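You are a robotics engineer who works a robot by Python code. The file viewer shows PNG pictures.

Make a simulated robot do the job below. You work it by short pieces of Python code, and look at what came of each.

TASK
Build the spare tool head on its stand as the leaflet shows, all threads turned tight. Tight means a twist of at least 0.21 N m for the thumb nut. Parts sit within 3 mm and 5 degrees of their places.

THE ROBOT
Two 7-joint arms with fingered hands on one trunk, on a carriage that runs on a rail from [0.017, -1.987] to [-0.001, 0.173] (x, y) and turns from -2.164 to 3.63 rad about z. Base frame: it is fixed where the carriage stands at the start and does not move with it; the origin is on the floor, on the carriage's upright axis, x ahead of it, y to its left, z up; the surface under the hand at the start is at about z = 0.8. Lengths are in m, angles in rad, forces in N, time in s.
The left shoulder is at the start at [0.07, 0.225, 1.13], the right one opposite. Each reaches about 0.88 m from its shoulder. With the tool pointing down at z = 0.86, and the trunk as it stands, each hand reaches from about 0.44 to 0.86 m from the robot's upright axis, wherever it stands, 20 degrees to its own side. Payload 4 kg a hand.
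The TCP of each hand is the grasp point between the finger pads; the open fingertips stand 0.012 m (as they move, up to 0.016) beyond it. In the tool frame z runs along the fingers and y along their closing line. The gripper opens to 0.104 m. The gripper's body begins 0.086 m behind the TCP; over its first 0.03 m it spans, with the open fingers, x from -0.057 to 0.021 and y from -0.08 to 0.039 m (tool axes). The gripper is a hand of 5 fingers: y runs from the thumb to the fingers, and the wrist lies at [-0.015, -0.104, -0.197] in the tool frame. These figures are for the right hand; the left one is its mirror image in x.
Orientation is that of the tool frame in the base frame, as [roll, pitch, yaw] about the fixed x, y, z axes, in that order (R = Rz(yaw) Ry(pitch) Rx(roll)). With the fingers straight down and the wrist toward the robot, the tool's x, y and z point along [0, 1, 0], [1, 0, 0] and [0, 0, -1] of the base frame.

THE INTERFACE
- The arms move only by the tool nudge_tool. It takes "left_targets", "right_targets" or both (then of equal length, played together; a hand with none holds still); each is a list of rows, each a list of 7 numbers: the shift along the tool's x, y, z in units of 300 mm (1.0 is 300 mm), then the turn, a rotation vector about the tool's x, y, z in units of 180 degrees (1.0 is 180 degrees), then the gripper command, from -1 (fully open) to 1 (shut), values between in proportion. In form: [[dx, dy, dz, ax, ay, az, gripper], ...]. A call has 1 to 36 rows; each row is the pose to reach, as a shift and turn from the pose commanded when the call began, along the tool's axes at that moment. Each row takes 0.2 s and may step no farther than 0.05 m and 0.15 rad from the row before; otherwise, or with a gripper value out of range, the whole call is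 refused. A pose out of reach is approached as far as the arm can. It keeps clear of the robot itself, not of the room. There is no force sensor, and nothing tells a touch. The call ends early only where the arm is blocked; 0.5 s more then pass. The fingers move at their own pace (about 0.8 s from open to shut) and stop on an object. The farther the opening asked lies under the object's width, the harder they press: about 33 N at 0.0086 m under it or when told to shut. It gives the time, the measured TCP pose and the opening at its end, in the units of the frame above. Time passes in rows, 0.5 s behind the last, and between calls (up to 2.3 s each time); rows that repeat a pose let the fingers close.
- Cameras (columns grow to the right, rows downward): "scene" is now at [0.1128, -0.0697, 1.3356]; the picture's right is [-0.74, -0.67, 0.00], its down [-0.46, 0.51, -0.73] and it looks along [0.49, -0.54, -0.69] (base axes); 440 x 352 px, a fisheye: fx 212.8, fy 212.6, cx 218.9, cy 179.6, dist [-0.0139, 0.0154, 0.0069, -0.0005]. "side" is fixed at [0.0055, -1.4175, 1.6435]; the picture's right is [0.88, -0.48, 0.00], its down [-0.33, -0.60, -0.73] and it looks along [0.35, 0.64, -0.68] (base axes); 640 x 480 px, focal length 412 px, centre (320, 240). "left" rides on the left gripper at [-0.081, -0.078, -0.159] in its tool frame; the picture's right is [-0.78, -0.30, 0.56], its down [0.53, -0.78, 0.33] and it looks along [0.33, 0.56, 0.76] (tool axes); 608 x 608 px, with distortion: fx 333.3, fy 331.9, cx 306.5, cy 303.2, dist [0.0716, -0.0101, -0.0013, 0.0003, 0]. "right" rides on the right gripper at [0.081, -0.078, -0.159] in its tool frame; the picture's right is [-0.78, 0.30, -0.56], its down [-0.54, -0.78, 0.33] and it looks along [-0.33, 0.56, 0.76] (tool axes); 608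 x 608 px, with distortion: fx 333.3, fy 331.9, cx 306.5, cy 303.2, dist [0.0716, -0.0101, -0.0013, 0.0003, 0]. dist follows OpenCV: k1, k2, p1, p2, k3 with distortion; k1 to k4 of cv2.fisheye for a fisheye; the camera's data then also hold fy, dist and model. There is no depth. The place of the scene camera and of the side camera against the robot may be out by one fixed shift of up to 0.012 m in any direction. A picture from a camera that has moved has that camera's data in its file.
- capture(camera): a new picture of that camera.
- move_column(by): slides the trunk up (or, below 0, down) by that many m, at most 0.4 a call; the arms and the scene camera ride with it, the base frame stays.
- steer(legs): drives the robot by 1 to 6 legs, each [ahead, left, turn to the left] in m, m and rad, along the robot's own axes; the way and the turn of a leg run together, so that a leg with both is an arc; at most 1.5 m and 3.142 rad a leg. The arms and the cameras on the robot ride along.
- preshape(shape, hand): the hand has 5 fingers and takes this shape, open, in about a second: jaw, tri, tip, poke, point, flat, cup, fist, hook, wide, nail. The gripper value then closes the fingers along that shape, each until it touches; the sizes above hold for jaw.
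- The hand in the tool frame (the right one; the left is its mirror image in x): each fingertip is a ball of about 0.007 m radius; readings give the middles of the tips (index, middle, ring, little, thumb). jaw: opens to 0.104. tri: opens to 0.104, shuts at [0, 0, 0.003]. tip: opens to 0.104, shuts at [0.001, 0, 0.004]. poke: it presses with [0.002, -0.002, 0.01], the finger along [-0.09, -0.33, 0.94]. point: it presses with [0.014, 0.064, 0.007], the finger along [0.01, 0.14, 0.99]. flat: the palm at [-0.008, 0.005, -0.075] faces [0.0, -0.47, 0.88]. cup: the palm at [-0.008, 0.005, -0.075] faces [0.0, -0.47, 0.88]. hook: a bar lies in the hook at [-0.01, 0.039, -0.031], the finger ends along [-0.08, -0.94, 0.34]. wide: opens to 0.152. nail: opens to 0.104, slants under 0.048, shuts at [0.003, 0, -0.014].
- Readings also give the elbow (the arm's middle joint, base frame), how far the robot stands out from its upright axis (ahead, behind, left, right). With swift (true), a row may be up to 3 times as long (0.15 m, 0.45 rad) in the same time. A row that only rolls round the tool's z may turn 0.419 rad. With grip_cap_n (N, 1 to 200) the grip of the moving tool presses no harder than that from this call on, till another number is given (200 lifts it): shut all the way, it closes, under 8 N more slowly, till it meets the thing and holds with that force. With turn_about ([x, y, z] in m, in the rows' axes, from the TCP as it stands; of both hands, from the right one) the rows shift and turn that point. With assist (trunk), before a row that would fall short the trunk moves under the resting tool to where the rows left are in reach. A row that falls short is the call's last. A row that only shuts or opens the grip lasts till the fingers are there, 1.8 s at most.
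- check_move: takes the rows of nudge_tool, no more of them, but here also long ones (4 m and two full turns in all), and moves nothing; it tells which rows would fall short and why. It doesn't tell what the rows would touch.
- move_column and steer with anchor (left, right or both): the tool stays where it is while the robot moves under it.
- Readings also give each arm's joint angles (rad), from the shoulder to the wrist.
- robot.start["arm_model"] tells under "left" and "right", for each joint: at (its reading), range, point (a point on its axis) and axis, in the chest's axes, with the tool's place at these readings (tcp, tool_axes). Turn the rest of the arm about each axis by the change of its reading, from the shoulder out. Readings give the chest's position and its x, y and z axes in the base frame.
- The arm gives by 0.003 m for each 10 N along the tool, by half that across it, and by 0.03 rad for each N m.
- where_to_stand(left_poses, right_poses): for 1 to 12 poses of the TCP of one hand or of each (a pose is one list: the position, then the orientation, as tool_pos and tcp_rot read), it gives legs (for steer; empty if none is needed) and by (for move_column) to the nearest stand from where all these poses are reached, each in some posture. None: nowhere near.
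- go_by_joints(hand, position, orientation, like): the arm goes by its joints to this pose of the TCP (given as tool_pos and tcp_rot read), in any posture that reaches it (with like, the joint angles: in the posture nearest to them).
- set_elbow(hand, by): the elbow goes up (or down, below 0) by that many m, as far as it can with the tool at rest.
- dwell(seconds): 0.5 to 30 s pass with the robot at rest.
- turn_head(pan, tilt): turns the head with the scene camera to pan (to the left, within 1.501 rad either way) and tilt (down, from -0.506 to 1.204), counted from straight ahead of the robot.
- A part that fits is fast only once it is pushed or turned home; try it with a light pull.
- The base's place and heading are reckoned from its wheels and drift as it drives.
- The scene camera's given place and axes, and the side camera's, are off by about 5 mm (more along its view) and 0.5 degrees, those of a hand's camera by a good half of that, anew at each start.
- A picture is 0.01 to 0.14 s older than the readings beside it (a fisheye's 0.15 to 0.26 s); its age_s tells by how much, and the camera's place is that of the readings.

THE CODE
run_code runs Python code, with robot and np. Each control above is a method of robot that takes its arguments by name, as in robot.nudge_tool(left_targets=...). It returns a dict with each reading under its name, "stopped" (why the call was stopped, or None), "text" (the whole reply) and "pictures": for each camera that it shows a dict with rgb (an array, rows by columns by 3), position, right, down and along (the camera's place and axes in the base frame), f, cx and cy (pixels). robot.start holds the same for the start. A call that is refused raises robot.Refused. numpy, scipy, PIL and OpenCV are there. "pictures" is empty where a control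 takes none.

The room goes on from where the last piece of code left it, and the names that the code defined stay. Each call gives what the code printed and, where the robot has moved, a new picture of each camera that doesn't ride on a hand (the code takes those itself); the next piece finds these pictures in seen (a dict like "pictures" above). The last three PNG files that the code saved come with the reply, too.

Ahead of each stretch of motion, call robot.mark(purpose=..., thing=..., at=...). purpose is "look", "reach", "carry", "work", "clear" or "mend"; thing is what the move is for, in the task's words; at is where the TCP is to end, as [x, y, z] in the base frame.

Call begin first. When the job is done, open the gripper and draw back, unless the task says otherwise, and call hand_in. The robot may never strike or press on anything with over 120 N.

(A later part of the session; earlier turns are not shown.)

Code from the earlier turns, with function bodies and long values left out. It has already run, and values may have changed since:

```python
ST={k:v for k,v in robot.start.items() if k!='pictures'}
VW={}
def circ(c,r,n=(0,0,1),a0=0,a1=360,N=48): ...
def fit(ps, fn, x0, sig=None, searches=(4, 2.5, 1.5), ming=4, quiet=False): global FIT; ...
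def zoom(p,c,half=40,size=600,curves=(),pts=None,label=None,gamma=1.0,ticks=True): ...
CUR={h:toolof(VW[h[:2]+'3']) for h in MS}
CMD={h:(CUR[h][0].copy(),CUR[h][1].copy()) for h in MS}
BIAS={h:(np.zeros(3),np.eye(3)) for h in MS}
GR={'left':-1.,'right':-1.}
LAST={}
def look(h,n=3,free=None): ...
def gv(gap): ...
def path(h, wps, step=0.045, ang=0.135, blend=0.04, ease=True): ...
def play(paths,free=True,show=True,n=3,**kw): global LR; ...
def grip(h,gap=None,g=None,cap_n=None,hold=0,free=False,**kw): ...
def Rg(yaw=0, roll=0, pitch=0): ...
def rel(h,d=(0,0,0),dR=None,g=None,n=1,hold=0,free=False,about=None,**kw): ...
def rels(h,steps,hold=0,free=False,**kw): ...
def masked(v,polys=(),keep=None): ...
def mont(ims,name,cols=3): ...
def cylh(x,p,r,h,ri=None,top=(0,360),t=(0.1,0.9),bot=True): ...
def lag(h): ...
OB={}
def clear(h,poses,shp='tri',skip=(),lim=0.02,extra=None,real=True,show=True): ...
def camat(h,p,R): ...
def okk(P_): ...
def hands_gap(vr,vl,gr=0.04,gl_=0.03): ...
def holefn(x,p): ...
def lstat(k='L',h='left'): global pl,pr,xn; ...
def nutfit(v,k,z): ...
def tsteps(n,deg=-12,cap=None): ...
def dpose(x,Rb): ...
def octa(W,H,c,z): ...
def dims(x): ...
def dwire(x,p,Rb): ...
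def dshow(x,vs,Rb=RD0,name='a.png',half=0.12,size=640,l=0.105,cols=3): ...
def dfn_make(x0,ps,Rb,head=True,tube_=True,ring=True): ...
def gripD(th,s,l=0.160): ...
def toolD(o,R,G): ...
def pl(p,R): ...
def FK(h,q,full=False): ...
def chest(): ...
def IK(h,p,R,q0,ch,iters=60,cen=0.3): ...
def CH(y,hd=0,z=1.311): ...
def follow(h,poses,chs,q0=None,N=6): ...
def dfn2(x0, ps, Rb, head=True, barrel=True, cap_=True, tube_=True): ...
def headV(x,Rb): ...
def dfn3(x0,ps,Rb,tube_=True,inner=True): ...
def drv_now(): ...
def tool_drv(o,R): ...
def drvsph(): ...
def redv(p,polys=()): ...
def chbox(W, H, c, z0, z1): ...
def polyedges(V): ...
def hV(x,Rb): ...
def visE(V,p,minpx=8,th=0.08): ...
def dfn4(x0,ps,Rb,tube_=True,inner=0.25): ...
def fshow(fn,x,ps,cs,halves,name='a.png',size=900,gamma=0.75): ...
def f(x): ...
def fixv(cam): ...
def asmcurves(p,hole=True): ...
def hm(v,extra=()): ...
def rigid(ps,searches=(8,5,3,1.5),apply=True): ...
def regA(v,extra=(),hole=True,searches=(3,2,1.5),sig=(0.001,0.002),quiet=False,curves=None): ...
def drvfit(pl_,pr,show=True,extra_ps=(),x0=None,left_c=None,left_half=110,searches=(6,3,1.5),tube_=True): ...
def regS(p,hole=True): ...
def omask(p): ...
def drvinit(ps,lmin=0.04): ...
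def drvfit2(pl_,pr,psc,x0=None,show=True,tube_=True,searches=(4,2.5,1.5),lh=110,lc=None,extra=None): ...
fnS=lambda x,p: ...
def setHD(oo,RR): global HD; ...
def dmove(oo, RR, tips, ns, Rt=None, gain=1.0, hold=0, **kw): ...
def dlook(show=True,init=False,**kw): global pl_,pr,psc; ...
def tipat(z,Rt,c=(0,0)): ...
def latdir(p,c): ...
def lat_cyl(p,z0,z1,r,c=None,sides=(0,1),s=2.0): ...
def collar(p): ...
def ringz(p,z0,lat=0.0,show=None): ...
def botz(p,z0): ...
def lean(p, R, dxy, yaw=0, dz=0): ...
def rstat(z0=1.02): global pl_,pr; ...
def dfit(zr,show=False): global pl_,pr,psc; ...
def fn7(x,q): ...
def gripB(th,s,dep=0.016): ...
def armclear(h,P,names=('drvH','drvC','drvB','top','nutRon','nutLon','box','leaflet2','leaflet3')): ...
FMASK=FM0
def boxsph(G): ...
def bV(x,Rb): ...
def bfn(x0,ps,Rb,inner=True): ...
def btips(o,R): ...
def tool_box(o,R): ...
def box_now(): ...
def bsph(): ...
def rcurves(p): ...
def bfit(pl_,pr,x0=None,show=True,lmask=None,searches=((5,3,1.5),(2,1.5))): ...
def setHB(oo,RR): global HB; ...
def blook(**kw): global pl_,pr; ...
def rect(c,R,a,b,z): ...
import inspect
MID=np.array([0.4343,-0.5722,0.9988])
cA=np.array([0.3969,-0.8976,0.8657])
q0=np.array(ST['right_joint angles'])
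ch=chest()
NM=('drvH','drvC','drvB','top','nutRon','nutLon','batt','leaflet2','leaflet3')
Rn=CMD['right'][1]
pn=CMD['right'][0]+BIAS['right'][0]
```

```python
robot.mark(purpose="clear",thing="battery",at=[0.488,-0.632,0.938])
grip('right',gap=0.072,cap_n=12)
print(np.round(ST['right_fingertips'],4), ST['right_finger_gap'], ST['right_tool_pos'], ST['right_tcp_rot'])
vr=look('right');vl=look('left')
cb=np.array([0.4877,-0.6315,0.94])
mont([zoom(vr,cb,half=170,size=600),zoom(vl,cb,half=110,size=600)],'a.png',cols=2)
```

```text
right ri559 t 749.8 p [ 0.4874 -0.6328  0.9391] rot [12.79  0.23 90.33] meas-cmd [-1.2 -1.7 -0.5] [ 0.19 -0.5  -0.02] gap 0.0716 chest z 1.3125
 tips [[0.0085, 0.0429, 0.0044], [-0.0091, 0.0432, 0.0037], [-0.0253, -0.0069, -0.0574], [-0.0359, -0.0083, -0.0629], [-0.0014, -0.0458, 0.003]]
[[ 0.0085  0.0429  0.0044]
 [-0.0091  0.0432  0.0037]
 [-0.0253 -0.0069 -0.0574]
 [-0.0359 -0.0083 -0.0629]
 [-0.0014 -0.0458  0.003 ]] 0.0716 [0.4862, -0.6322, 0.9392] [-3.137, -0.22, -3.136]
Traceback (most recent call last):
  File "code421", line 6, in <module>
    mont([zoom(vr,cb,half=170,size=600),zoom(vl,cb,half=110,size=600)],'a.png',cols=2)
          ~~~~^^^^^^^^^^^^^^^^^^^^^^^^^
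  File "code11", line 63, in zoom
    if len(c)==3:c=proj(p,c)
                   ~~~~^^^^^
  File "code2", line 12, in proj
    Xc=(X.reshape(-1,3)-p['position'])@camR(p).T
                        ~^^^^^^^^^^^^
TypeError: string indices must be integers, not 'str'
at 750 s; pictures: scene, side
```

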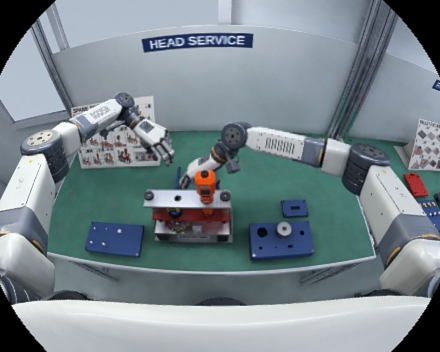

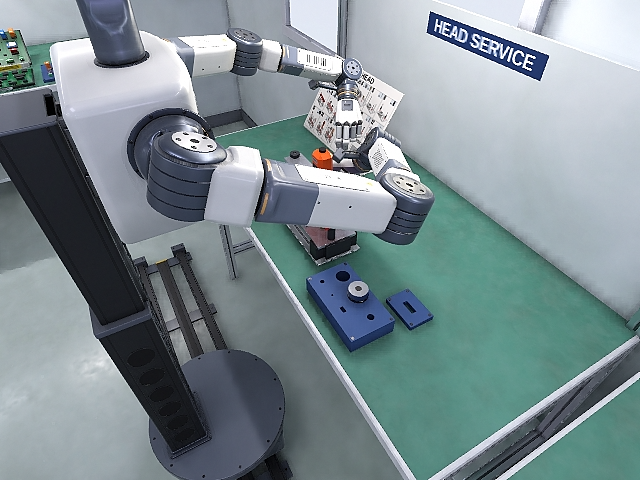

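```python
print(vr,vl,LAST)
mont([zoom(VW[vr],cb,half=170,size=600),zoom(VW[vl],cb,half=110,size=600)],'a.png',cols=2)
```

```text
803]), array([ 0.3981, -0.6164,  0.8785]), array([ 0.3994, -0.6161,  0.8802]), array([ 0.3994, -0.6167,  0.881 ]), array([ 0.3981, -0.6151,  0.8786]), array([ 0.3988, -0.6166,  0.8804]), array([ 0.3986, -0.6157,  0.8785]), array([ 0.3984, -0.6187,  0.9266]), array([ 0.6201, -0.8715,  1.0007]), array([ 0.6201, -0.8713,  1.0005]), array([ 0.6201, -0.8714,  1.0004]), array([ 0.6178, -0.8698,  1.0003]), array([ 0.621 , -0.8694,  1.0004]), array([ 0.6183, -0.8701,  1.0006]), array([ 0.6174, -0.8701,  1.0014]), array([ 0.6213, -0.8705,  0.9988]), array([ 0.6192, -0.8709,  1.0005]), array([ 0.6193, -0.8706,  1.0006]), array([ 0.4141, -0.6413,  1.0269]), array([ 0.4136, -0.6401,  0.9783]), array([ 0.4103, -0.6368,  0.9804]), array([ 0.4121, -0.6381,  0.9786]), array([ 0.4167, -0.624 ,  1.0081]), array([ 0.4151, -0.6228,  1.0477]), array([ 0.4148, -0.6226,  1.0476]), array([ 0.4155, -0.6762,  0.9642]), array([ 0.4166, -0.631 ,  0.9531]), array([ 0.416 , -0.6293,  0.9524]), array([ 0.4208, -0.625 ,  0.9764]), array([ 0.4417, -0.7011,  0.9839]), array([ 0.4241, -0.6787,  0.9375]), array([ 0.3784, -0.6735,  0.9428]), array([ 0.3824, -0.668 ,  0.9413]), array([ 0.4251, -0.6395,  0.9951]), array([ 0.4281, -0.6939,  0.9912]), array([ 0.43  , -0.6915,  0.9857]), array([ 0.429 , -0.692 ,  0.9791]), array([ 0.4242, -0.6916,  0.9793]), array([ 0.43  , -0.6928,  0.9782]), array([ 0.4301, -0.6974,  0.9776]), array([ 0.3428, -0.8644,  0.9647]), array([ 0.3429, -0.8643,  0.9648]), array([ 0.3428, -0.8643,  0.9647]), array([ 0.3429, -0.8642,  0.9648]), array([ 0.3411, -0.8631,  0.964 ]), array([ 0.3417, -0.8681,  0.8993]), array([ 0.3418, -0.868 ,  0.8992]), array([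 0.3408, -0.8678,  0.8994]), array([ 0.3415, -0.8669,  0.9059]), array([ 0.345 , -0.8677,  0.908 ]), array([ 0.3442, -0.8703,  0.8959]), array([ 0.3443, -0.8677,  0.8946]), array([ 0.3454, -0.8679,  0.9076]), array([ 0.3447, -0.871 ,  0.9429]), array([ 0.4367, -0.6537,  0.9708]), array([ 0.4365, -0.6531,  0.9398]), array([ 0.4369, -0.6529,  0.9133]), array([ 0.4367, -0.6538,  0.914 ]), array([ 0.579 , -0.8466,  0.9995]), array([ 0.5791, -0.8469,  0.9993]), array([ 0.5791, -0.847 ,  0.9993]), array([ 0.5791, -0.8468,  0.9993]), array([ 0.5787, -0.8466,  0.9996]), array([ 0.5411, -0.6089,  0.8184]), array([ 0.5396, -0.6076,  0.8156]), array([ 0.5441, -0.6099,  0.8265]), array([ 0.4329, -0.6047,  1.0339]), array([ 0.4309, -0.6094,  1.0203]), array([ 0.4334, -0.6117,  1.0216]), array([ 0.4329, -0.6087,  1.0215]), array([ 0.4343, -0.6106,  1.0171]), array([ 0.4335, -0.6093,  1.0122]), array([ 0.4334, -0.6101,  0.9917]), array([ 0.4335, -0.6098,  0.9339]), array([ 0.4328, -0.6096,  0.9161]), array([ 0.4324, -0.6088,  0.9154]), array([ 0.3935, -0.8305,  0.9023]), array([ 0.3979, -0.8276,  0.8733]), array([ 0.3974, -0.8279,  0.8737]), array([ 0.4003, -0.8272,  0.9202]), array([ 0.435 , -0.5508,  0.9733]), array([ 0.435 , -0.5513,  0.9616]), array([ 0.4331, -0.5523,  0.9457]), array([ 0.433 , -0.5528,  0.9426]), array([ 0.58  , -0.8497,  1.0016]), array([ 0.5798, -0.8497,  1.0017]), array([ 0.5796, -0.8496,  1.0019]), array([ 0.5797, -0.8496,  1.0018]), array([ 0.5798, -0.8496,  1.0017]), array([ 0.5795, -0.8497,  1.0019]), array([ 0.58  , -0.8496,  1.0021]), array([ 0.5803, -0.8494,  1.0021]), array([ 0.5803, -0.8492,  1.002 ]), array([ 0.5804, -0.8494,  1.002 ]), array([ 0.5804, -0.8493,  1.002 ]), array([ 0.5803, -0.8493,  1.0021]), array([ 0.5803, -0.8493,  1.002 ]), array([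 0.5804, -0.8493,  1.0018]), array([ 0.5805, -0.8494,  1.0019]), array([ 0.5804, -0.8494,  1.0019]), array([ 0.5801, -0.8494,  1.0022]), array([ 0.5799, -0.8493,  1.0022]), array([ 0.5804, -0.8495,  1.002 ]), array([ 0.5804, -0.8493,  1.0019]), array([ 0.5801, -0.8491,  1.0022]), array([ 0.5803, -0.8495,  1.002 ]), array([ 0.5805, -0.8492,  1.0021]), array([ 0.6731, -0.9531,  0.9208]), array([ 0.6734, -0.9533,  0.9209]), array([ 0.7659, -0.6164,  0.9202]), array([ 0.7658, -0.6265,  0.8189]), array([ 0.7649, -0.6252,  0.8104]), array([ 0.7662, -0.626 ,  0.8121]), array([ 0.7655, -0.6269,  0.821 ]), array([ 0.765 , -0.6252,  0.8538]), array([ 0.7652, -0.6251,  0.8535]), array([ 0.7606, -0.6275,  0.8144]), array([ 0.7616, -0.6279,  0.8003]), array([ 0.7637, -0.6273,  0.8012]), array([ 0.7612, -0.6282,  0.7976]), array([ 0.7624, -0.628 ,  0.8041]), array([ 0.7626, -0.6288,  0.8142]), array([ 0.6811, -0.6474,  0.8182]), array([ 0.6828, -0.6439,  0.8462]), array([ 0.6829, -0.6441,  0.8461]), array([ 0.6843, -0.6464,  0.8164]), array([ 0.6866, -0.6447,  0.8164]), array([ 0.6869, -0.6434,  0.844 ]), array([ 0.5668, -0.6001,  1.0429]), array([ 0.5656, -0.6073,  1.0428]), array([ 0.4356, -0.5927,  1.0254]), array([ 0.4354, -0.5935,  1.0202]), array([ 0.4357, -0.5913,  1.0126]), array([ 0.4338, -0.5927,  0.9974]), array([ 0.4348, -0.5938,  0.9957]), array([ 0.4514, -0.6176,  1.0587]), array([ 0.5441, -0.7766,  0.8325]), array([ 0.5478, -0.7759,  0.8124]), array([ 0.4368, -0.6996,  1.0296]), array([ 0.4361, -0.7025,  1.0259]), array([ 0.4342, -0.703 ,  1.0183]), array([ 0.4354, -0.703 ,  1.0154]), array([ 0.4358, -0.7043,  1.0156]), array([ 0.4347, -0.705 ,  1.0139]), array([ 0.4362, -0.7032,  1.0159]), array([ 0.4357, -0.7045,  1.0127]), array([ 0.4346, -0.7056,  1.0142]), array([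 0.435 , -0.7051,  1.0137]), array([ 0.4353, -0.7034,  1.0126]), array([ 0.4356, -0.7045,  1.0113]), array([ 0.4354, -0.7044,  1.0114]), array([ 0.4355, -0.7041,  1.0108]), array([ 0.436 , -0.7041,  1.0108]), array([ 0.4355, -0.7021,  1.0113]), array([ 0.4362, -0.7022,  1.0115]), array([ 0.4362, -0.7018,  1.0117]), array([ 0.4369, -0.7052,  1.0124]), array([ 0.4352, -0.7079,  1.011 ]), array([ 0.4398, -0.7145,  1.0116]), array([ 0.4546, -0.7204,  1.0424]), array([ 0.4543, -0.718 ,  1.0426]), array([ 0.4527, -0.7198,  1.0731]), array([ 0.4297, -0.6979,  1.0286]), array([ 0.4351, -0.6989,  1.0168]), array([ 0.4352, -0.6987,  1.0145]), array([ 0.4347, -0.6982,  1.0146]), array([ 0.4371, -0.6975,  1.0101]), array([ 0.4355, -0.6976,  1.0104]), array([ 0.4438, -0.7117,  1.057 ]), array([ 0.5676, -0.8514,  1.0208]), array([ 0.5676, -0.8514,  1.0209]), array([ 0.5676, -0.8515,  1.0211]), array([ 0.5678, -0.8512,  1.0207]), array([ 0.5675, -0.8513,  1.0213]), array([ 0.5686, -0.8505,  1.0203]), array([ 0.5677, -0.851 ,  1.0201]), array([ 0.5676, -0.8513,  1.0197]), array([ 0.5676, -0.8513,  1.0199]), array([ 0.5681, -0.8517,  1.0192]), array([ 0.5671, -0.851 ,  1.0197]), array([ 0.5674, -0.8499,  1.0193]), array([ 0.5678, -0.8512,  1.0189]), array([ 0.5676, -0.8511,  1.019 ]), array([ 0.5668, -0.8515,  1.0216]), array([ 0.5669, -0.8515,  1.0216]), array([ 0.5669, -0.8517,  1.0216]), array([ 0.5675, -0.8488,  1.0209]), array([ 0.5663, -0.8512,  1.0202]), array([ 0.5663, -0.849 ,  1.0205]), array([ 0.5673, -0.851 ,  1.0217]), array([ 0.5672, -0.851 ,  1.0219]), array([ 0.5736, -1.3599,  1.0206]), array([ 0.5726, -1.3627,  1.0206]), array([ 0.36  , -1.2467,  0.8654]), array([ 0.3646, -1.2165,  0.8209]), array([ 0.3639, -1.2186,  0.8246]), array([ 0.365 , -1.2079,  0.8925]), array([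 0.4425, -1.0496,  1.1985]), array([ 0.4377, -0.6443,  1.1986]), array([ 0.4384, -0.6424,  1.1986]), array([ 0.4398, -0.6491,  1.1307]), array([ 0.4384, -0.6503,  1.1059]), array([ 0.4381, -0.6519,  1.093 ]), array([ 0.4377, -0.6494,  1.0763]), array([ 0.4378, -0.6488,  1.0728]), array([ 0.4362, -0.6523,  1.0748]), array([ 0.4375, -0.6498,  1.07  ]), array([ 0.4378, -0.6497,  1.0621]), array([ 0.4387, -0.6492,  1.0585]), array([ 0.4371, -0.6504,  1.0632]), array([ 0.4373, -0.6493,  1.0623]), array([ 0.4369, -0.6494,  1.0612]), array([ 0.5491, -0.8586,  0.9268]), array([ 0.5536, -0.8587,  0.8857]), array([ 0.5534, -0.8584,  0.8859]), array([ 0.4931, -0.6349,  0.9561]), array([ 0.4889, -0.633 ,  0.9469]), array([ 0.4895, -0.6323,  0.9441]), array([ 0.4886, -0.6321,  0.9425]), array([ 0.4897, -0.6333,  0.9402]), array([ 0.4897, -0.6331,  0.9352]), array([ 0.4878, -0.632 ,  0.9362]), array([ 0.4876, -0.6328,  0.9392])]}
at 750 s; pictures: a.png
```

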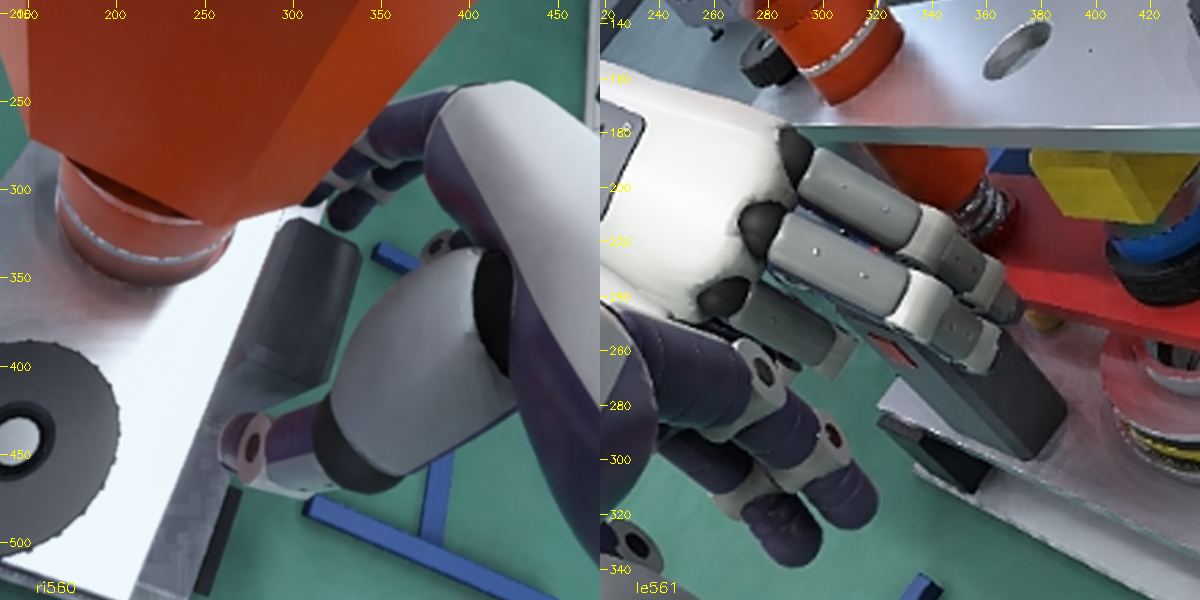

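```python
Rn=CUR['right'][1];pn=CUR['right'][0];RA=Rg(150,0,0);g72=gv(0.072)
wps=[(pn+[0.018,0,0.036],Rn,g72,0.025),(np.array([0.53,-0.74,0.99]),Rg(105,5,0),g72),(np.array([0.43,-0.88,0.95]),Rg(143,0,0),g72),(cA+[0,0,0.04],RA,g72,0.03)]
v=path('right',wps,blend=0.04)
print(len(v),okk({'right':v}))
clear('right',v,real=False,lim=0.03)
vv=[(pn,Rn,g72)]+[(p+BIAS['right'][0],R,g) for p,R,g in v]
fo=follow('right',vv,[chest()]*len(vv),N=2)
print([ (f[1],f[2]) for f in fo])
q=np.array(ST['right_joint angles']);o=[]
for p,R,g in vv:
    q,e,m,P=IK('right',p,R,q,chest());o.append(armclear('right',P,NM))
print(o)
print(hands_gap(vv,[(*CUR['left'],GR['left'])]*len(vv)))
```

```text
every row is in reach
12 True
right clear: {'batt': (np.float64(7.7), 'middle', 0), 'top': (np.float64(20.9), 'index', 5), 'cube': (np.float64(28.6), 'index', 0)}
[(0.0, 0.7), (0.0, 0.7), (0.0, 0.74), (0.0, 0.8), (0.0, 0.74), (0.0, 0.68), (0.0, 0.63), (0.0, 0.58), (0.0, 0.54), (0.0, 0.53), (0.0, 0.54), (0.0, 0.55)]
[('drvH', 0.034), ('drvH', 0.041), ('drvH', 0.052), ('drvH', 0.078), ('drvH', 0.108), ('drvH', 0.129), ('drvH', 0.139), ('drvH', 0.151), ('top', 0.159), ('nutRon', 0.167), ('nutRon', 0.168), ('nutRon', 0.163), ('nutRon', 0.161)]
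hands gap 67 mm at row 1
None
at 750 s; pictures: scene, side
```

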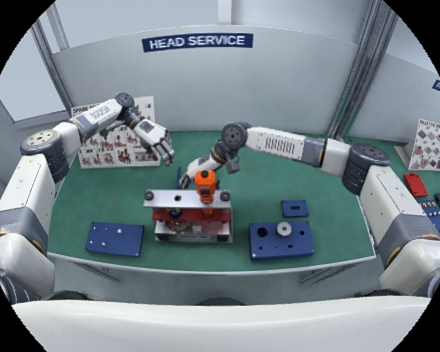

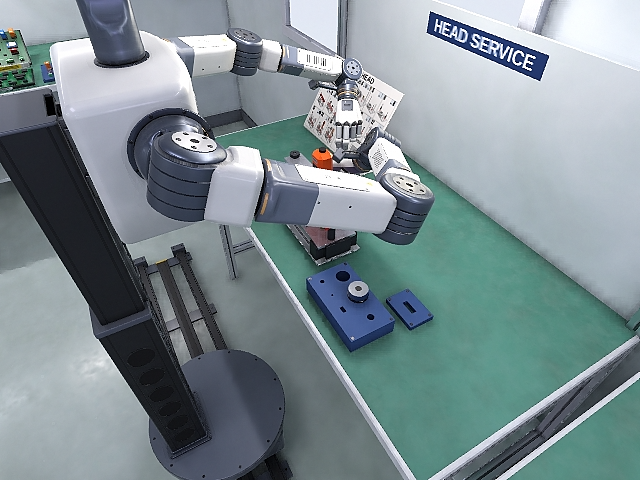

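```python
robot.mark(purpose="reach",thing="adaptor",at=[0.397,-0.898,0.861])
play({'right':v})
vr=look('right');vl=look('left')
mont([zoom(VW[vr],cA,half=110,size=600,curves=[circ(cA,0.025)]),zoom(VW[vl],cb,half=110,size=600)],'a.png',cols=2)
```

```text
right ri562 t 752.6 p [ 0.3983 -0.8963  0.9024] rot [ -0.42  -0.09 150.02] meas-cmd [ 0.7 -1.7 -4. ] [ 0.41 -0.37  0.09] gap 0.0715 chest z 1.3129
at 753 s; pictures: scene, side, a.png
```

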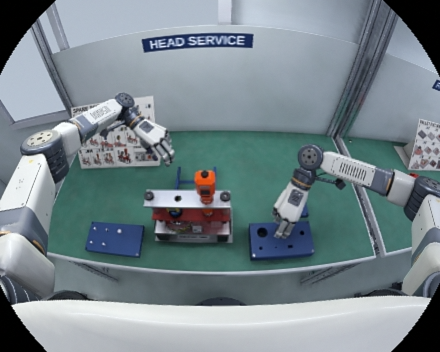

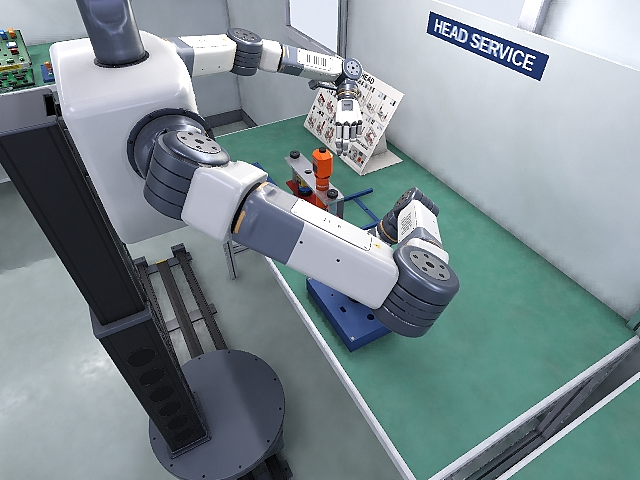

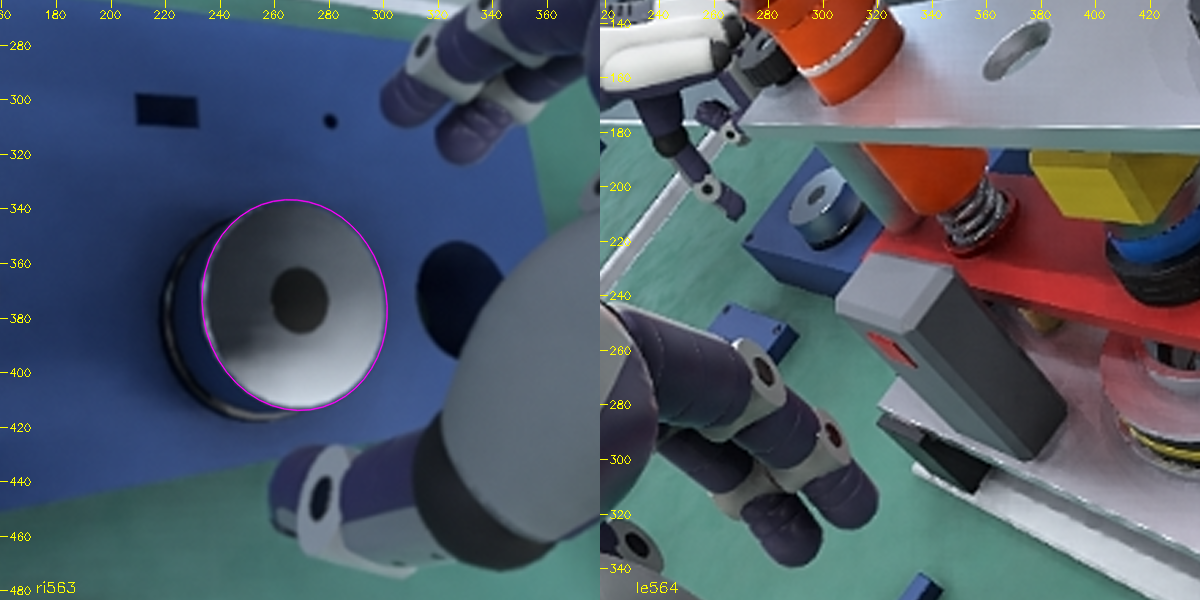

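```python
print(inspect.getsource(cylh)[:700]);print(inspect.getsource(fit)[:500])
mont([zoom(VW[vr],cA-[0,0,0.008],half=60,size=700,gamma=0.6,curves=[circ(cA,0.025),circ(cA-[0,0,0.0217],0.025)]),zoom(VW[vl],cA-[0,0,0.008],half=24,size=700,gamma=0.7,curves=[circ(cA,0.025),circ(cA-[0,0,0.0217],0.025)])],'a.png',cols=2)
```

```text
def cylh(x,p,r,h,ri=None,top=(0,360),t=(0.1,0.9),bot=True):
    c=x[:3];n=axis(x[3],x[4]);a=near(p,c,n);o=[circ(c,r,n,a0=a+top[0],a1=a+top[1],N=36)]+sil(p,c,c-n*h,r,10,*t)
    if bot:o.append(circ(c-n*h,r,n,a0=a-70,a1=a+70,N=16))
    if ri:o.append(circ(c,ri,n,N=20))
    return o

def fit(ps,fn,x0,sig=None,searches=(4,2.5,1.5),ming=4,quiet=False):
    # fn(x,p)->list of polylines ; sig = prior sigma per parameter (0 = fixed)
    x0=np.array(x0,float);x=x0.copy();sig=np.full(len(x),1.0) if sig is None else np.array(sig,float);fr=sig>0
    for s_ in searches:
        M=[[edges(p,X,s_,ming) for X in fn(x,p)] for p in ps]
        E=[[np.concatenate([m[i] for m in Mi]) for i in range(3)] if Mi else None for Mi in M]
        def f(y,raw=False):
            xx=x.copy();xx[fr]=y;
at 753 s; pictures: a.png
```

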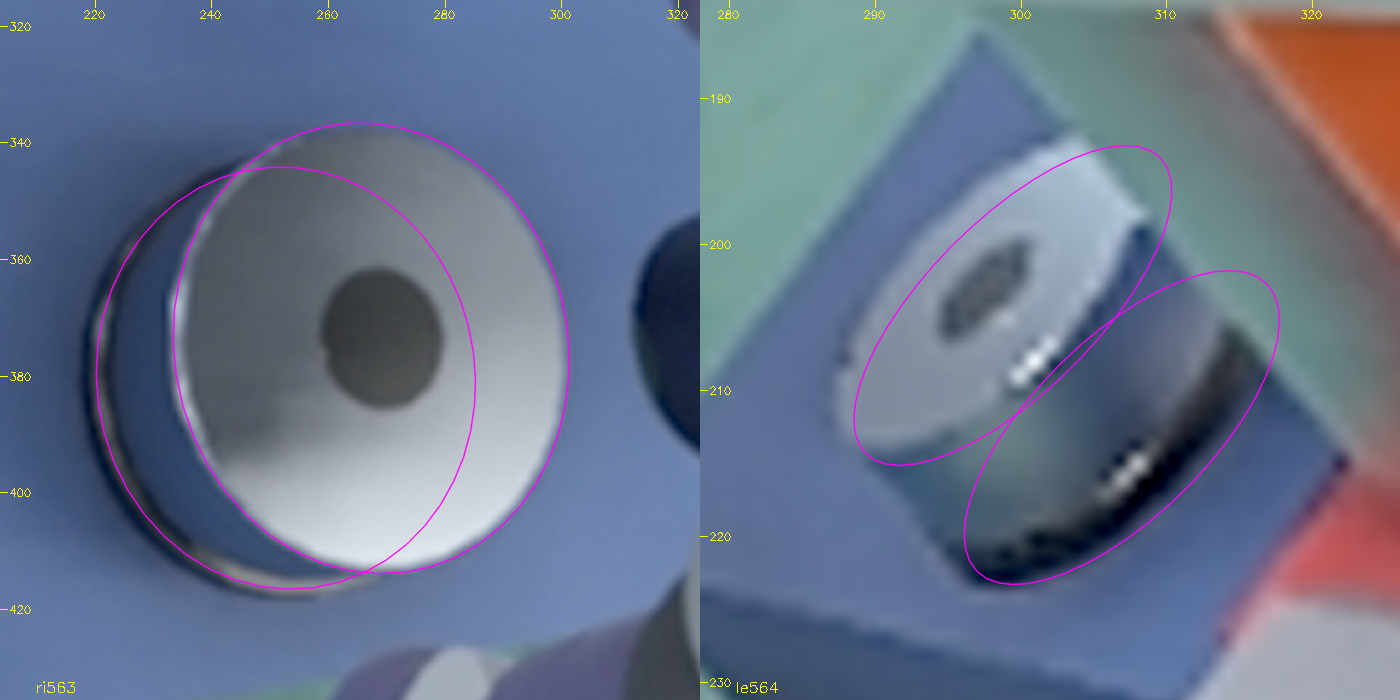

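```python
x=fit([VW[vr]],lambda x,p:[circ(np.r_[x[:2],x[2]],x[3],N=60)],[cA[0],cA[1],cA[2],0.025],sig=[1,1,0,1],searches=(2.5,1.5))
print(x)
cA2=np.r_[x[0][:2],cA[2]] if isinstance(x,tuple) else np.r_[x[:2],cA[2]]
pg=cA2+RA@[0.0007,0,0]+[0,0,-0.0042]
v=path('right',[(pg,RA,gv(0.066),0.02)])
print(pg,len(v),okk({'right':v}));clear('right',v,real=False,lim=0.02)
play({'right':v})
vr=look('right')
mont([zoom(VW[vr],cA,half=110,size=600,curves=[circ(cA2,0.025)])],'a.png',cols=1)
```

```text
fit [ 0.3967 -0.8982  0.8657  0.0246] sd [0.1  0.11 0.   0.07] inl 59/60 med 0.15
[ 0.3967 -0.8982  0.8657  0.0246]
every row is in reach
[ 0.3964 -0.8988  0.8615] 4 True
right clear: {'adaptor': (np.float64(5.6), 'middle', 3), 'rack': (np.float64(6.5), 'middle', 3)}
right ri565 t 753.9 p [ 0.3977 -0.8984  0.8633] rot [  0.06   0.26 149.94] meas-cmd [ 2.  -1.4 -2.2] [ 0.23 -0.56  0.03] gap 0.0669 chest z 1.3121
at 754 s; pictures: scene, side, a.png
```

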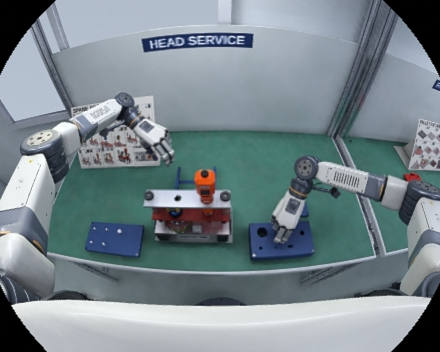

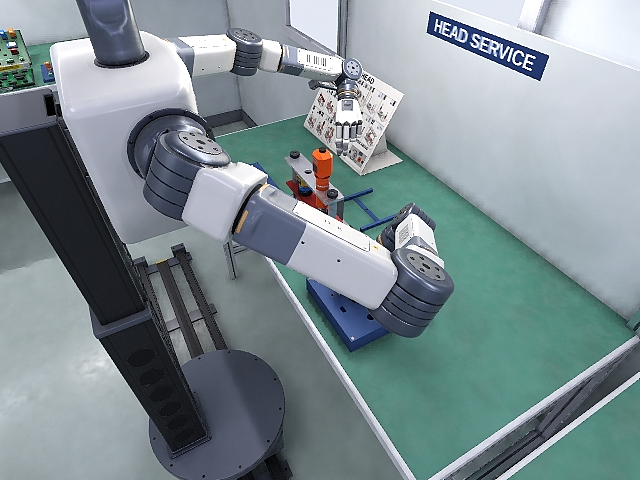

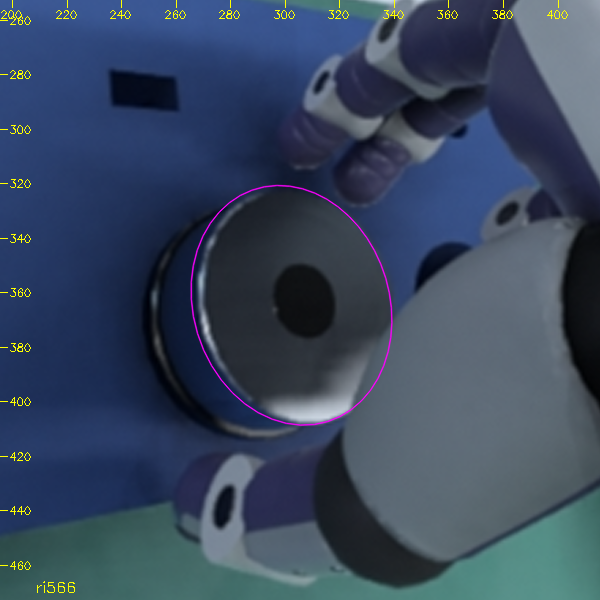

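```python
rel('right',d=(-0.0012,-0.0003,-0.0022),g=gv(0.058),n=1,grip_cap_n=20) if False else None
p,R=CMD['right'];d=np.array([-0.0012,-0.0003,-0.0022])
play({'right':[(p+d,R,gv(0.058)),(p+d,R,1.0)]},free=False,grip_cap_n=20)
print(np.round(ST['right_fingertips'],4), ST['right_finger_gap'])
vr=look('right')
mont([zoom(VW[vr],cA,half=110,size=600,gamma=0.7,curves=[circ(cA2,0.025)])],'a.png',cols=1)
```

```text
right ri567 t 755.6 p [ 0.397  -0.899   0.8614] rot [  0.14   0.2  149.92] meas-cmd [ 2.5 -1.7 -1.9] [ 0.18 -0.47  0.01] gap 0.0404 chest z 1.3121
[[ 0.0095  0.024   0.0037]
 [-0.0076  0.0255  0.0046]
 [-0.0256 -0.0069 -0.0578]
 [-0.0359 -0.0076 -0.0643]
 [ 0.0004 -0.031   0.0024]] 0.0404
at 756 s; pictures: scene, side, a.png
```

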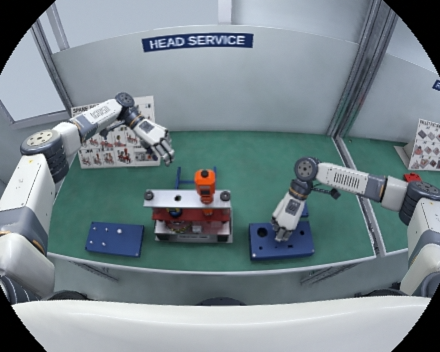

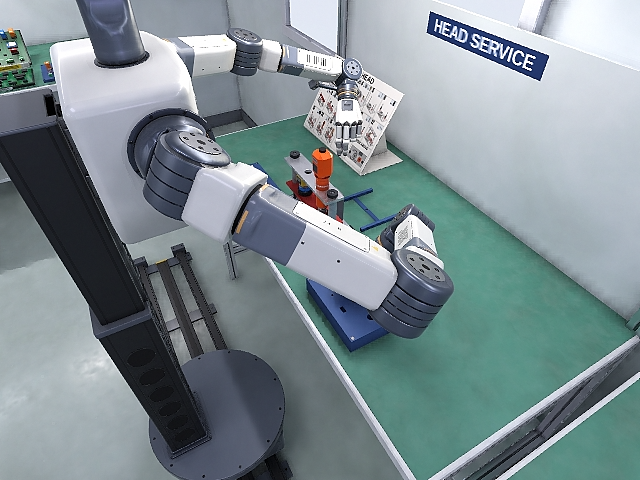

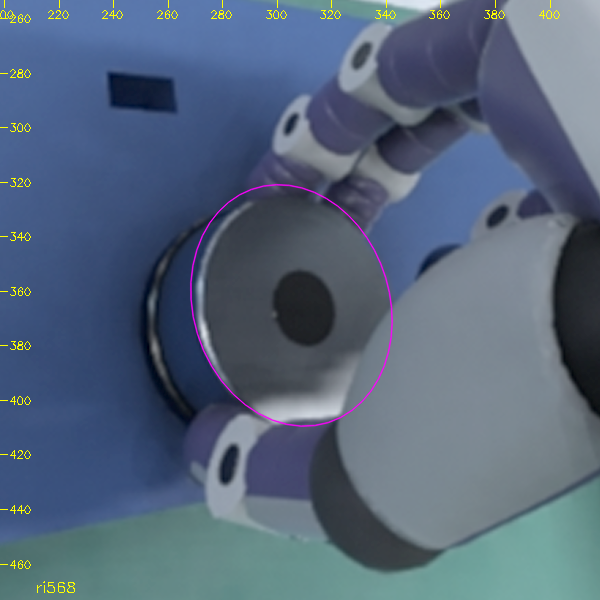

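```python
f1=lambda x,p:[circ(x[:3],x[3],N=60)]
ps=[VW['ri563'],masked(VW['ri566'],[FMASK]) if 0 else VW['ri566'],VW['le564']]
x=fit(ps[:2],f1,[cA2[0],cA2[1],cA2[2],0.024],sig=[1,1,1,1],searches=(4,2.5,1.5))
x2=fit(ps[:2],lambda x,p:[circ(x[:3],x[3],N=30)],[cA2[0]+0.0005,cA2[1],cA2[2]+0.001,0.0075],sig=[1,1,1,1],searches=(4,2.5,1.5))
mont([zoom(p,cA-[0,0,0.008],half=h_,size=600,gamma=0.6,curves=f1(x,p)+[circ(x2[:3],x2[3])]) for p,h_ in zip(ps+[VW['ri568']],(60,65,24,65))],'a.png',cols=2)
```

```text
fit [ 0.3978 -0.9016  0.8721  0.0236] sd [0.19 0.73 1.15 0.16] inl 88/120 med 0.19
fit [ 0.3982 -0.902   0.8735  0.0075] sd [0.24 0.89 1.37 0.1 ] inl 59/60 med 0.17
at 756 s; pictures: a.png
```

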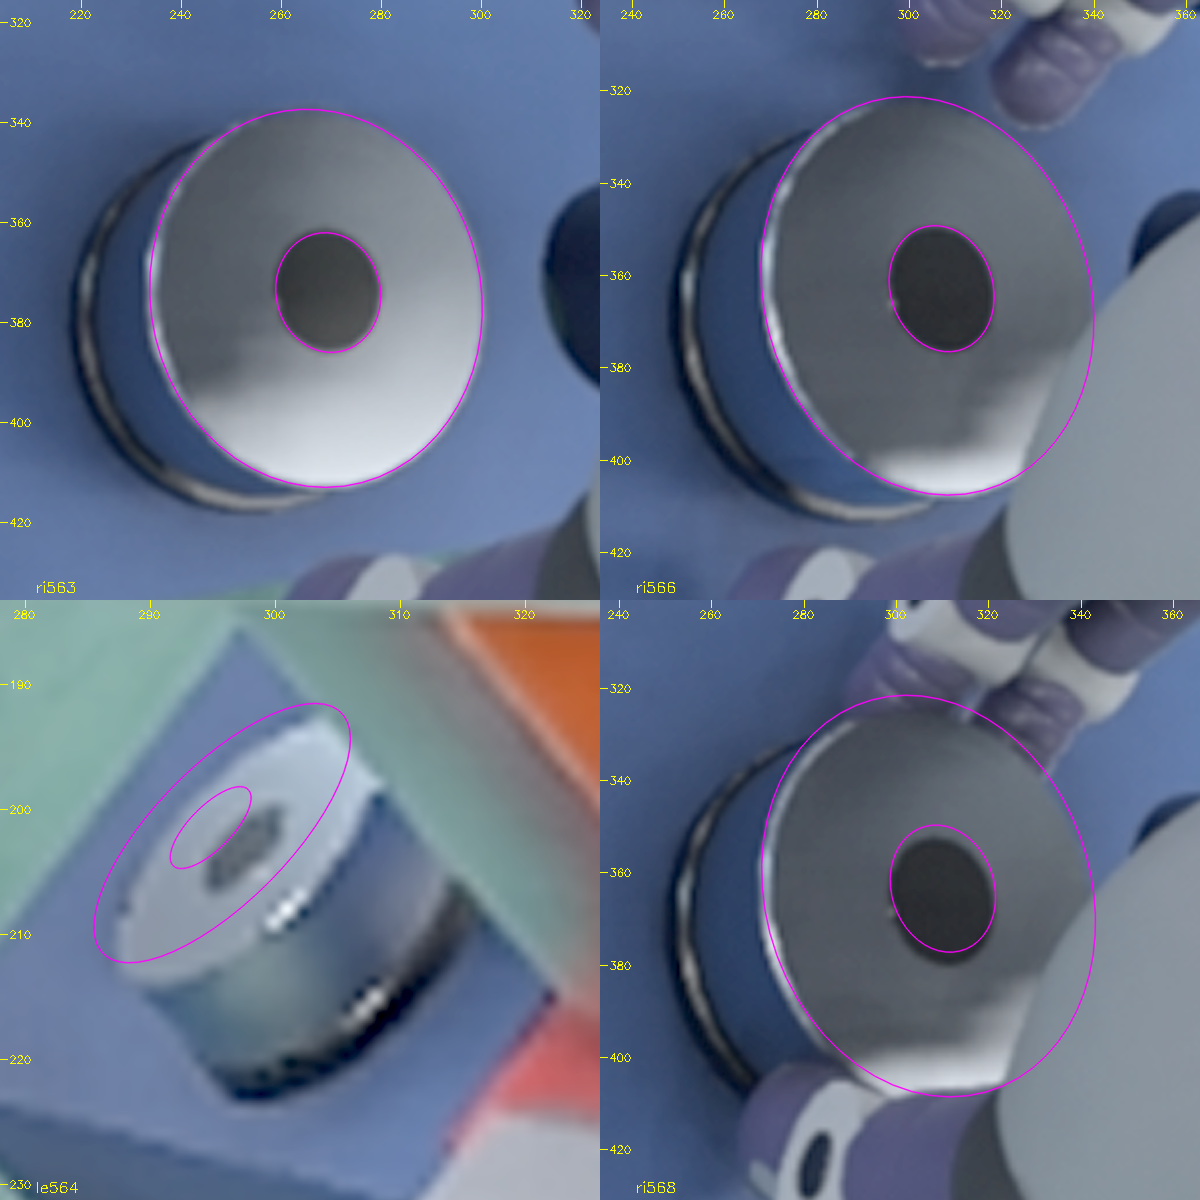

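```python
robot.mark(purpose="carry",thing="adaptor",at=[0.434,-0.572,1.016])
rels('right',[((0,0,0.016),2),((0,0,0.045),2)],free=False) if False else None
p,R=CMD['right']
v=[(p+[0,0,z],R,1.0) for z in (0.006,0.014,0.026,0.042)]
play({'right':v},free=True)
print(np.round(ST['right_fingertips'],4), ST['right_finger_gap'])
vr=look('right');vl=look('left');c_=cA+[0,0,0.035]
mont([zoom(VW[vr],c_,half=110,size=600,gamma=0.7),zoom(VW[vl],c_,half=50,size=600,gamma=0.7)],'a.png',cols=2)
```

```text
right ri569 t 757.1 p [ 0.3963 -0.8982  0.9027] rot [  0.04   0.27 149.89] meas-cmd [ 1.8 -0.8 -2.6] [ 0.24 -0.58 -0.02] gap 0.0382 chest z 1.3121
[[ 0.0095  0.024   0.0037]
 [-0.009   0.0257  0.0037]
 [-0.0256 -0.0055 -0.0654]
 [-0.0359 -0.005  -0.0704]
 [ 0.0004 -0.031   0.0024]] 0.0382
at 757 s; pictures: scene, side, a.png
```

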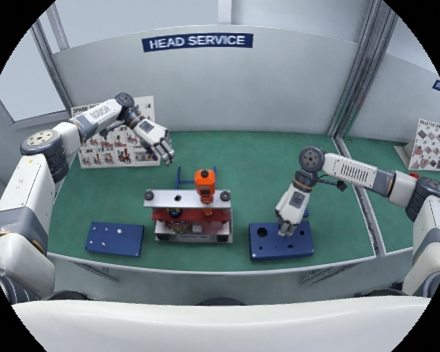

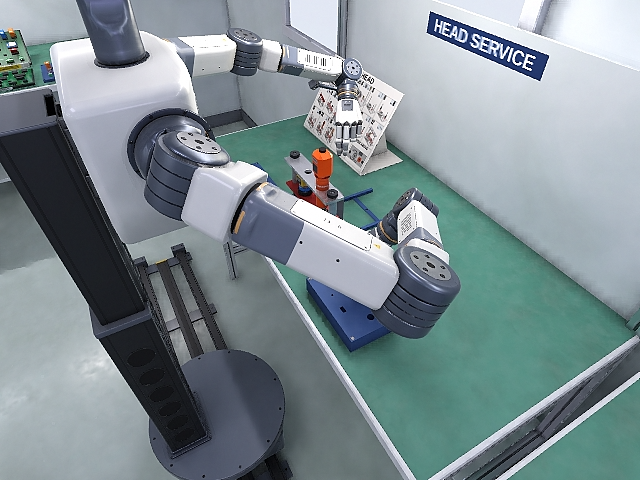

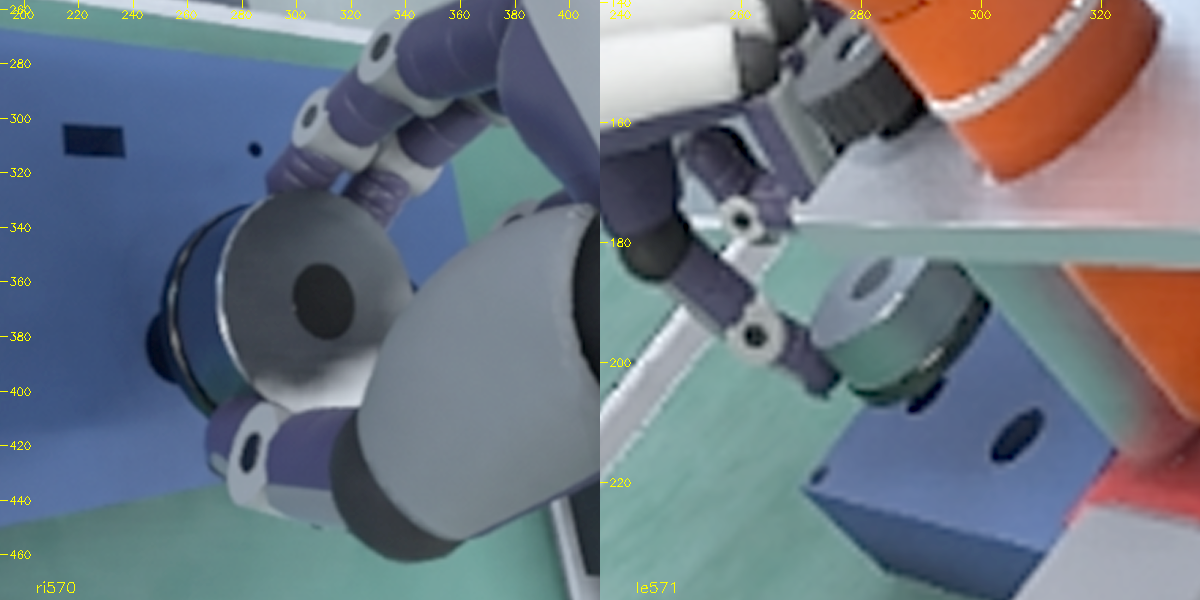

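```python
OB.pop('adaptor',None)
ex=[[0.019*np.cos(a),-0.003+0.019*np.sin(a),z,0.008] for a in np.arange(0,6.28,0.5) for z in (0.002,0.012)]+[[0,-0.003,0.022,0.01]]
ex=np.array(ex);RP=Rg(160,0,0)
ph=MID+[0,0,0.017+0.022]-RP@[0,-0.003,0]
wps=[(np.array([0.47,-0.83,1.0]),Rg(152,0,0),1.0),(np.array([0.535,-0.70,1.055]),Rg(157,0,0),1.0),(np.array([0.52,-0.585,1.06]),RP,1.0),(ph+[0.01,0,0.015],RP,1.0,0.03),(ph,RP,1.0,0.02)]
v=path('right',wps,blend=0.05)
print(len(v),okk({'right':v}))
vg=[(p,R,gv(0.05)) for p,R,g in v]
clear('right',vg,real=False,lim=0.04,extra=ex)
vv=[(*CUR['right'],gv(0.05))]+[(p+BIAS['right'][0],R,g) for p,R,g in vg]
q=np.array(ST['right_joint angles']);o=[]
for p,R,g in vv:
    q,e,m,P=IK('right',p,R,q,chest());o.append((armclear('right',P,NM),round(m,2),round(e,3)))
print(o)
hands_gap(vv,[(*CUR['left'],GR['left'])]*len(vv))
ql=np.array(ST['left_joint angles']);PL=IK('left',*CUR['left'],ql,chest())[3];print(np.round(PL,3));print(np.round(P,3))
```

```text
every row is in reach
14 True
right clear: {'top': (np.float64(7.0), 'held', 13), 'drvH': (np.float64(19.0), 'index', 8), 'cube': (np.float64(22.6), 'held', 13), 'drvB': (np.float64(31.8), 'held', 13), 'nutRon': (np.float64(37.1), 'middle', 5), 'drvC': (np.float64(38.1), 'index', 7)}
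[(('nutRon', 0.161), 0.59, 0.0), (('nutRon', 0.155), 0.55, 0.0), (('nutRon', 0.152), 0.49, 0.0), (('drvH', 0.153), 0.46, 0.0), (('drvH', 0.141), 0.43, 0.0), (('drvH', 0.129), 0.4, 0.0), (('drvH', 0.124), 0.37, 0.0), (('drvH', 0.126), 0.33, 0.0), (('drvH', 0.127), 0.31, 0.0), (('drvH', 0.125), 0.3, 0.0), (('drvH', 0.117), 0.26, 0.0), (('drvH', 0.1), 0.29, 0.0), (('drvH', 0.082), 0.33, 0.0), (('drvH', 0.065), 0.35, 0.0), (('drvH', 0.057), 0.35, 0.0)]
hands gap 65 mm at row 10
[[ 0.075 -0.542  1.312]
 [ 0.075 -0.472  1.312]
 [ 0.159 -0.422  1.282]
 [ 0.365 -0.322  1.214]
 [ 0.466 -0.325  1.19 ]
 [ 0.675 -0.372  1.149]
 [ 0.653 -0.41   1.115]]
[[ 0.076 -0.852  1.312]
 [ 0.076 -0.922  1.312]
 [ 0.176 -0.917  1.297]
 [ 0.41  -0.886  1.26 ]
 [ 0.463 -0.796  1.25 ]
 [ 0.537 -0.592  1.234]
 [ 0.505 -0.581  1.19 ]]
at 757 s; pictures: scene, side
```

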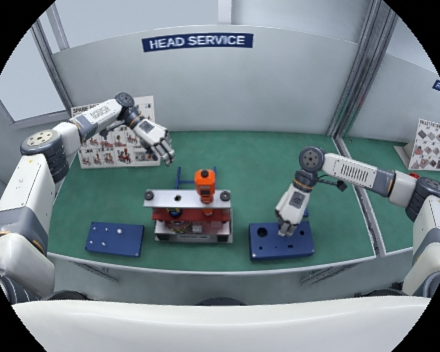

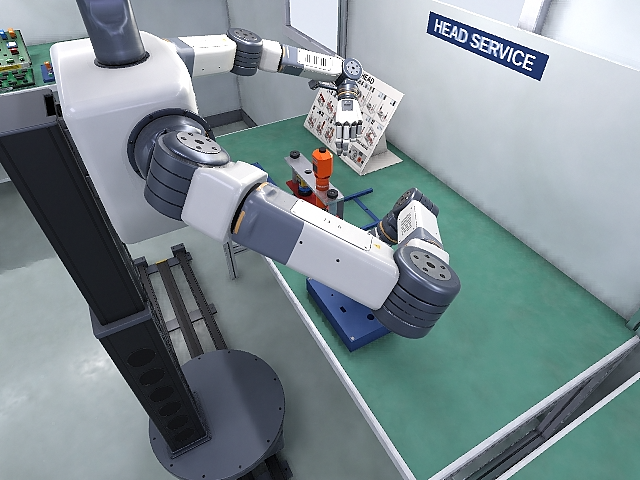

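```python
ph=MID+[0,0,0.017+0.025]-RP@[0,-0.003,0]
wps=[(np.array([0.475,-0.83,1.0]),Rg(152,0,0),1.0),(np.array([0.545,-0.70,1.055]),Rg(157,0,0),1.0),(np.array([0.53,-0.578,1.062]),RP,1.0,0.04),(ph+[0.01,0,0.015],RP,1.0,0.03),(ph,RP,1.0,0.02)]
v=path('right',wps,blend=0.05)
vg=[(p,R,gv(0.05)) for p,R,g in v]
b=clear('right',vg,real=False,lim=0.04,extra=ex)
hands_gap([(p+BIAS['right'][0],R,g) for p,R,g in vg],[(*CUR['left'],GR['left'])]*len(vg))
if okk({'right':v}) and b['drvH'][0]>0.02:
    play({'right':v})
    print(np.round(ST['right_fingertips'],4), ST['right_finger_gap'])
    vr=look('right');vl=look('left');c_=MID+[0,0,0.02]
    mont([zoom(VW[vr],c_,half=130,size=700,gamma=0.8,curves=[circ(MID,0.01)]),zoom(VW[vl],c_,half=90,size=700,gamma=0.8,curves=[circ(MID,0.01)])],'a.png',cols=2)
```

```text
right clear: {'top': (np.float64(10.0), 'held', 14), 'cube': (np.float64(25.6), 'held', 14), 'drvH': (np.float64(26.4), 'thumb', 14), 'drvB': (np.float64(31.8), 'held', 14)}
hands gap 58 mm at row 10
every row is in reach
right ri572 t 760.5 p [ 0.4289 -0.571   1.042 ] rot [  0.11  -0.25 160.04] meas-cmd [-0.8 -0.7 -1.3] [ 0.22 -0.3   0.02] gap 0.0376 chest z 1.3122
[[ 0.0095  0.024   0.0037]
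 [-0.0094  0.0249  0.0032]
 [-0.0256 -0.0055 -0.0654]
 [-0.0373 -0.0048 -0.0708]
 [ 0.0004 -0.031   0.0024]] 0.0376
at 760 s; pictures: scene, side, a.png
```

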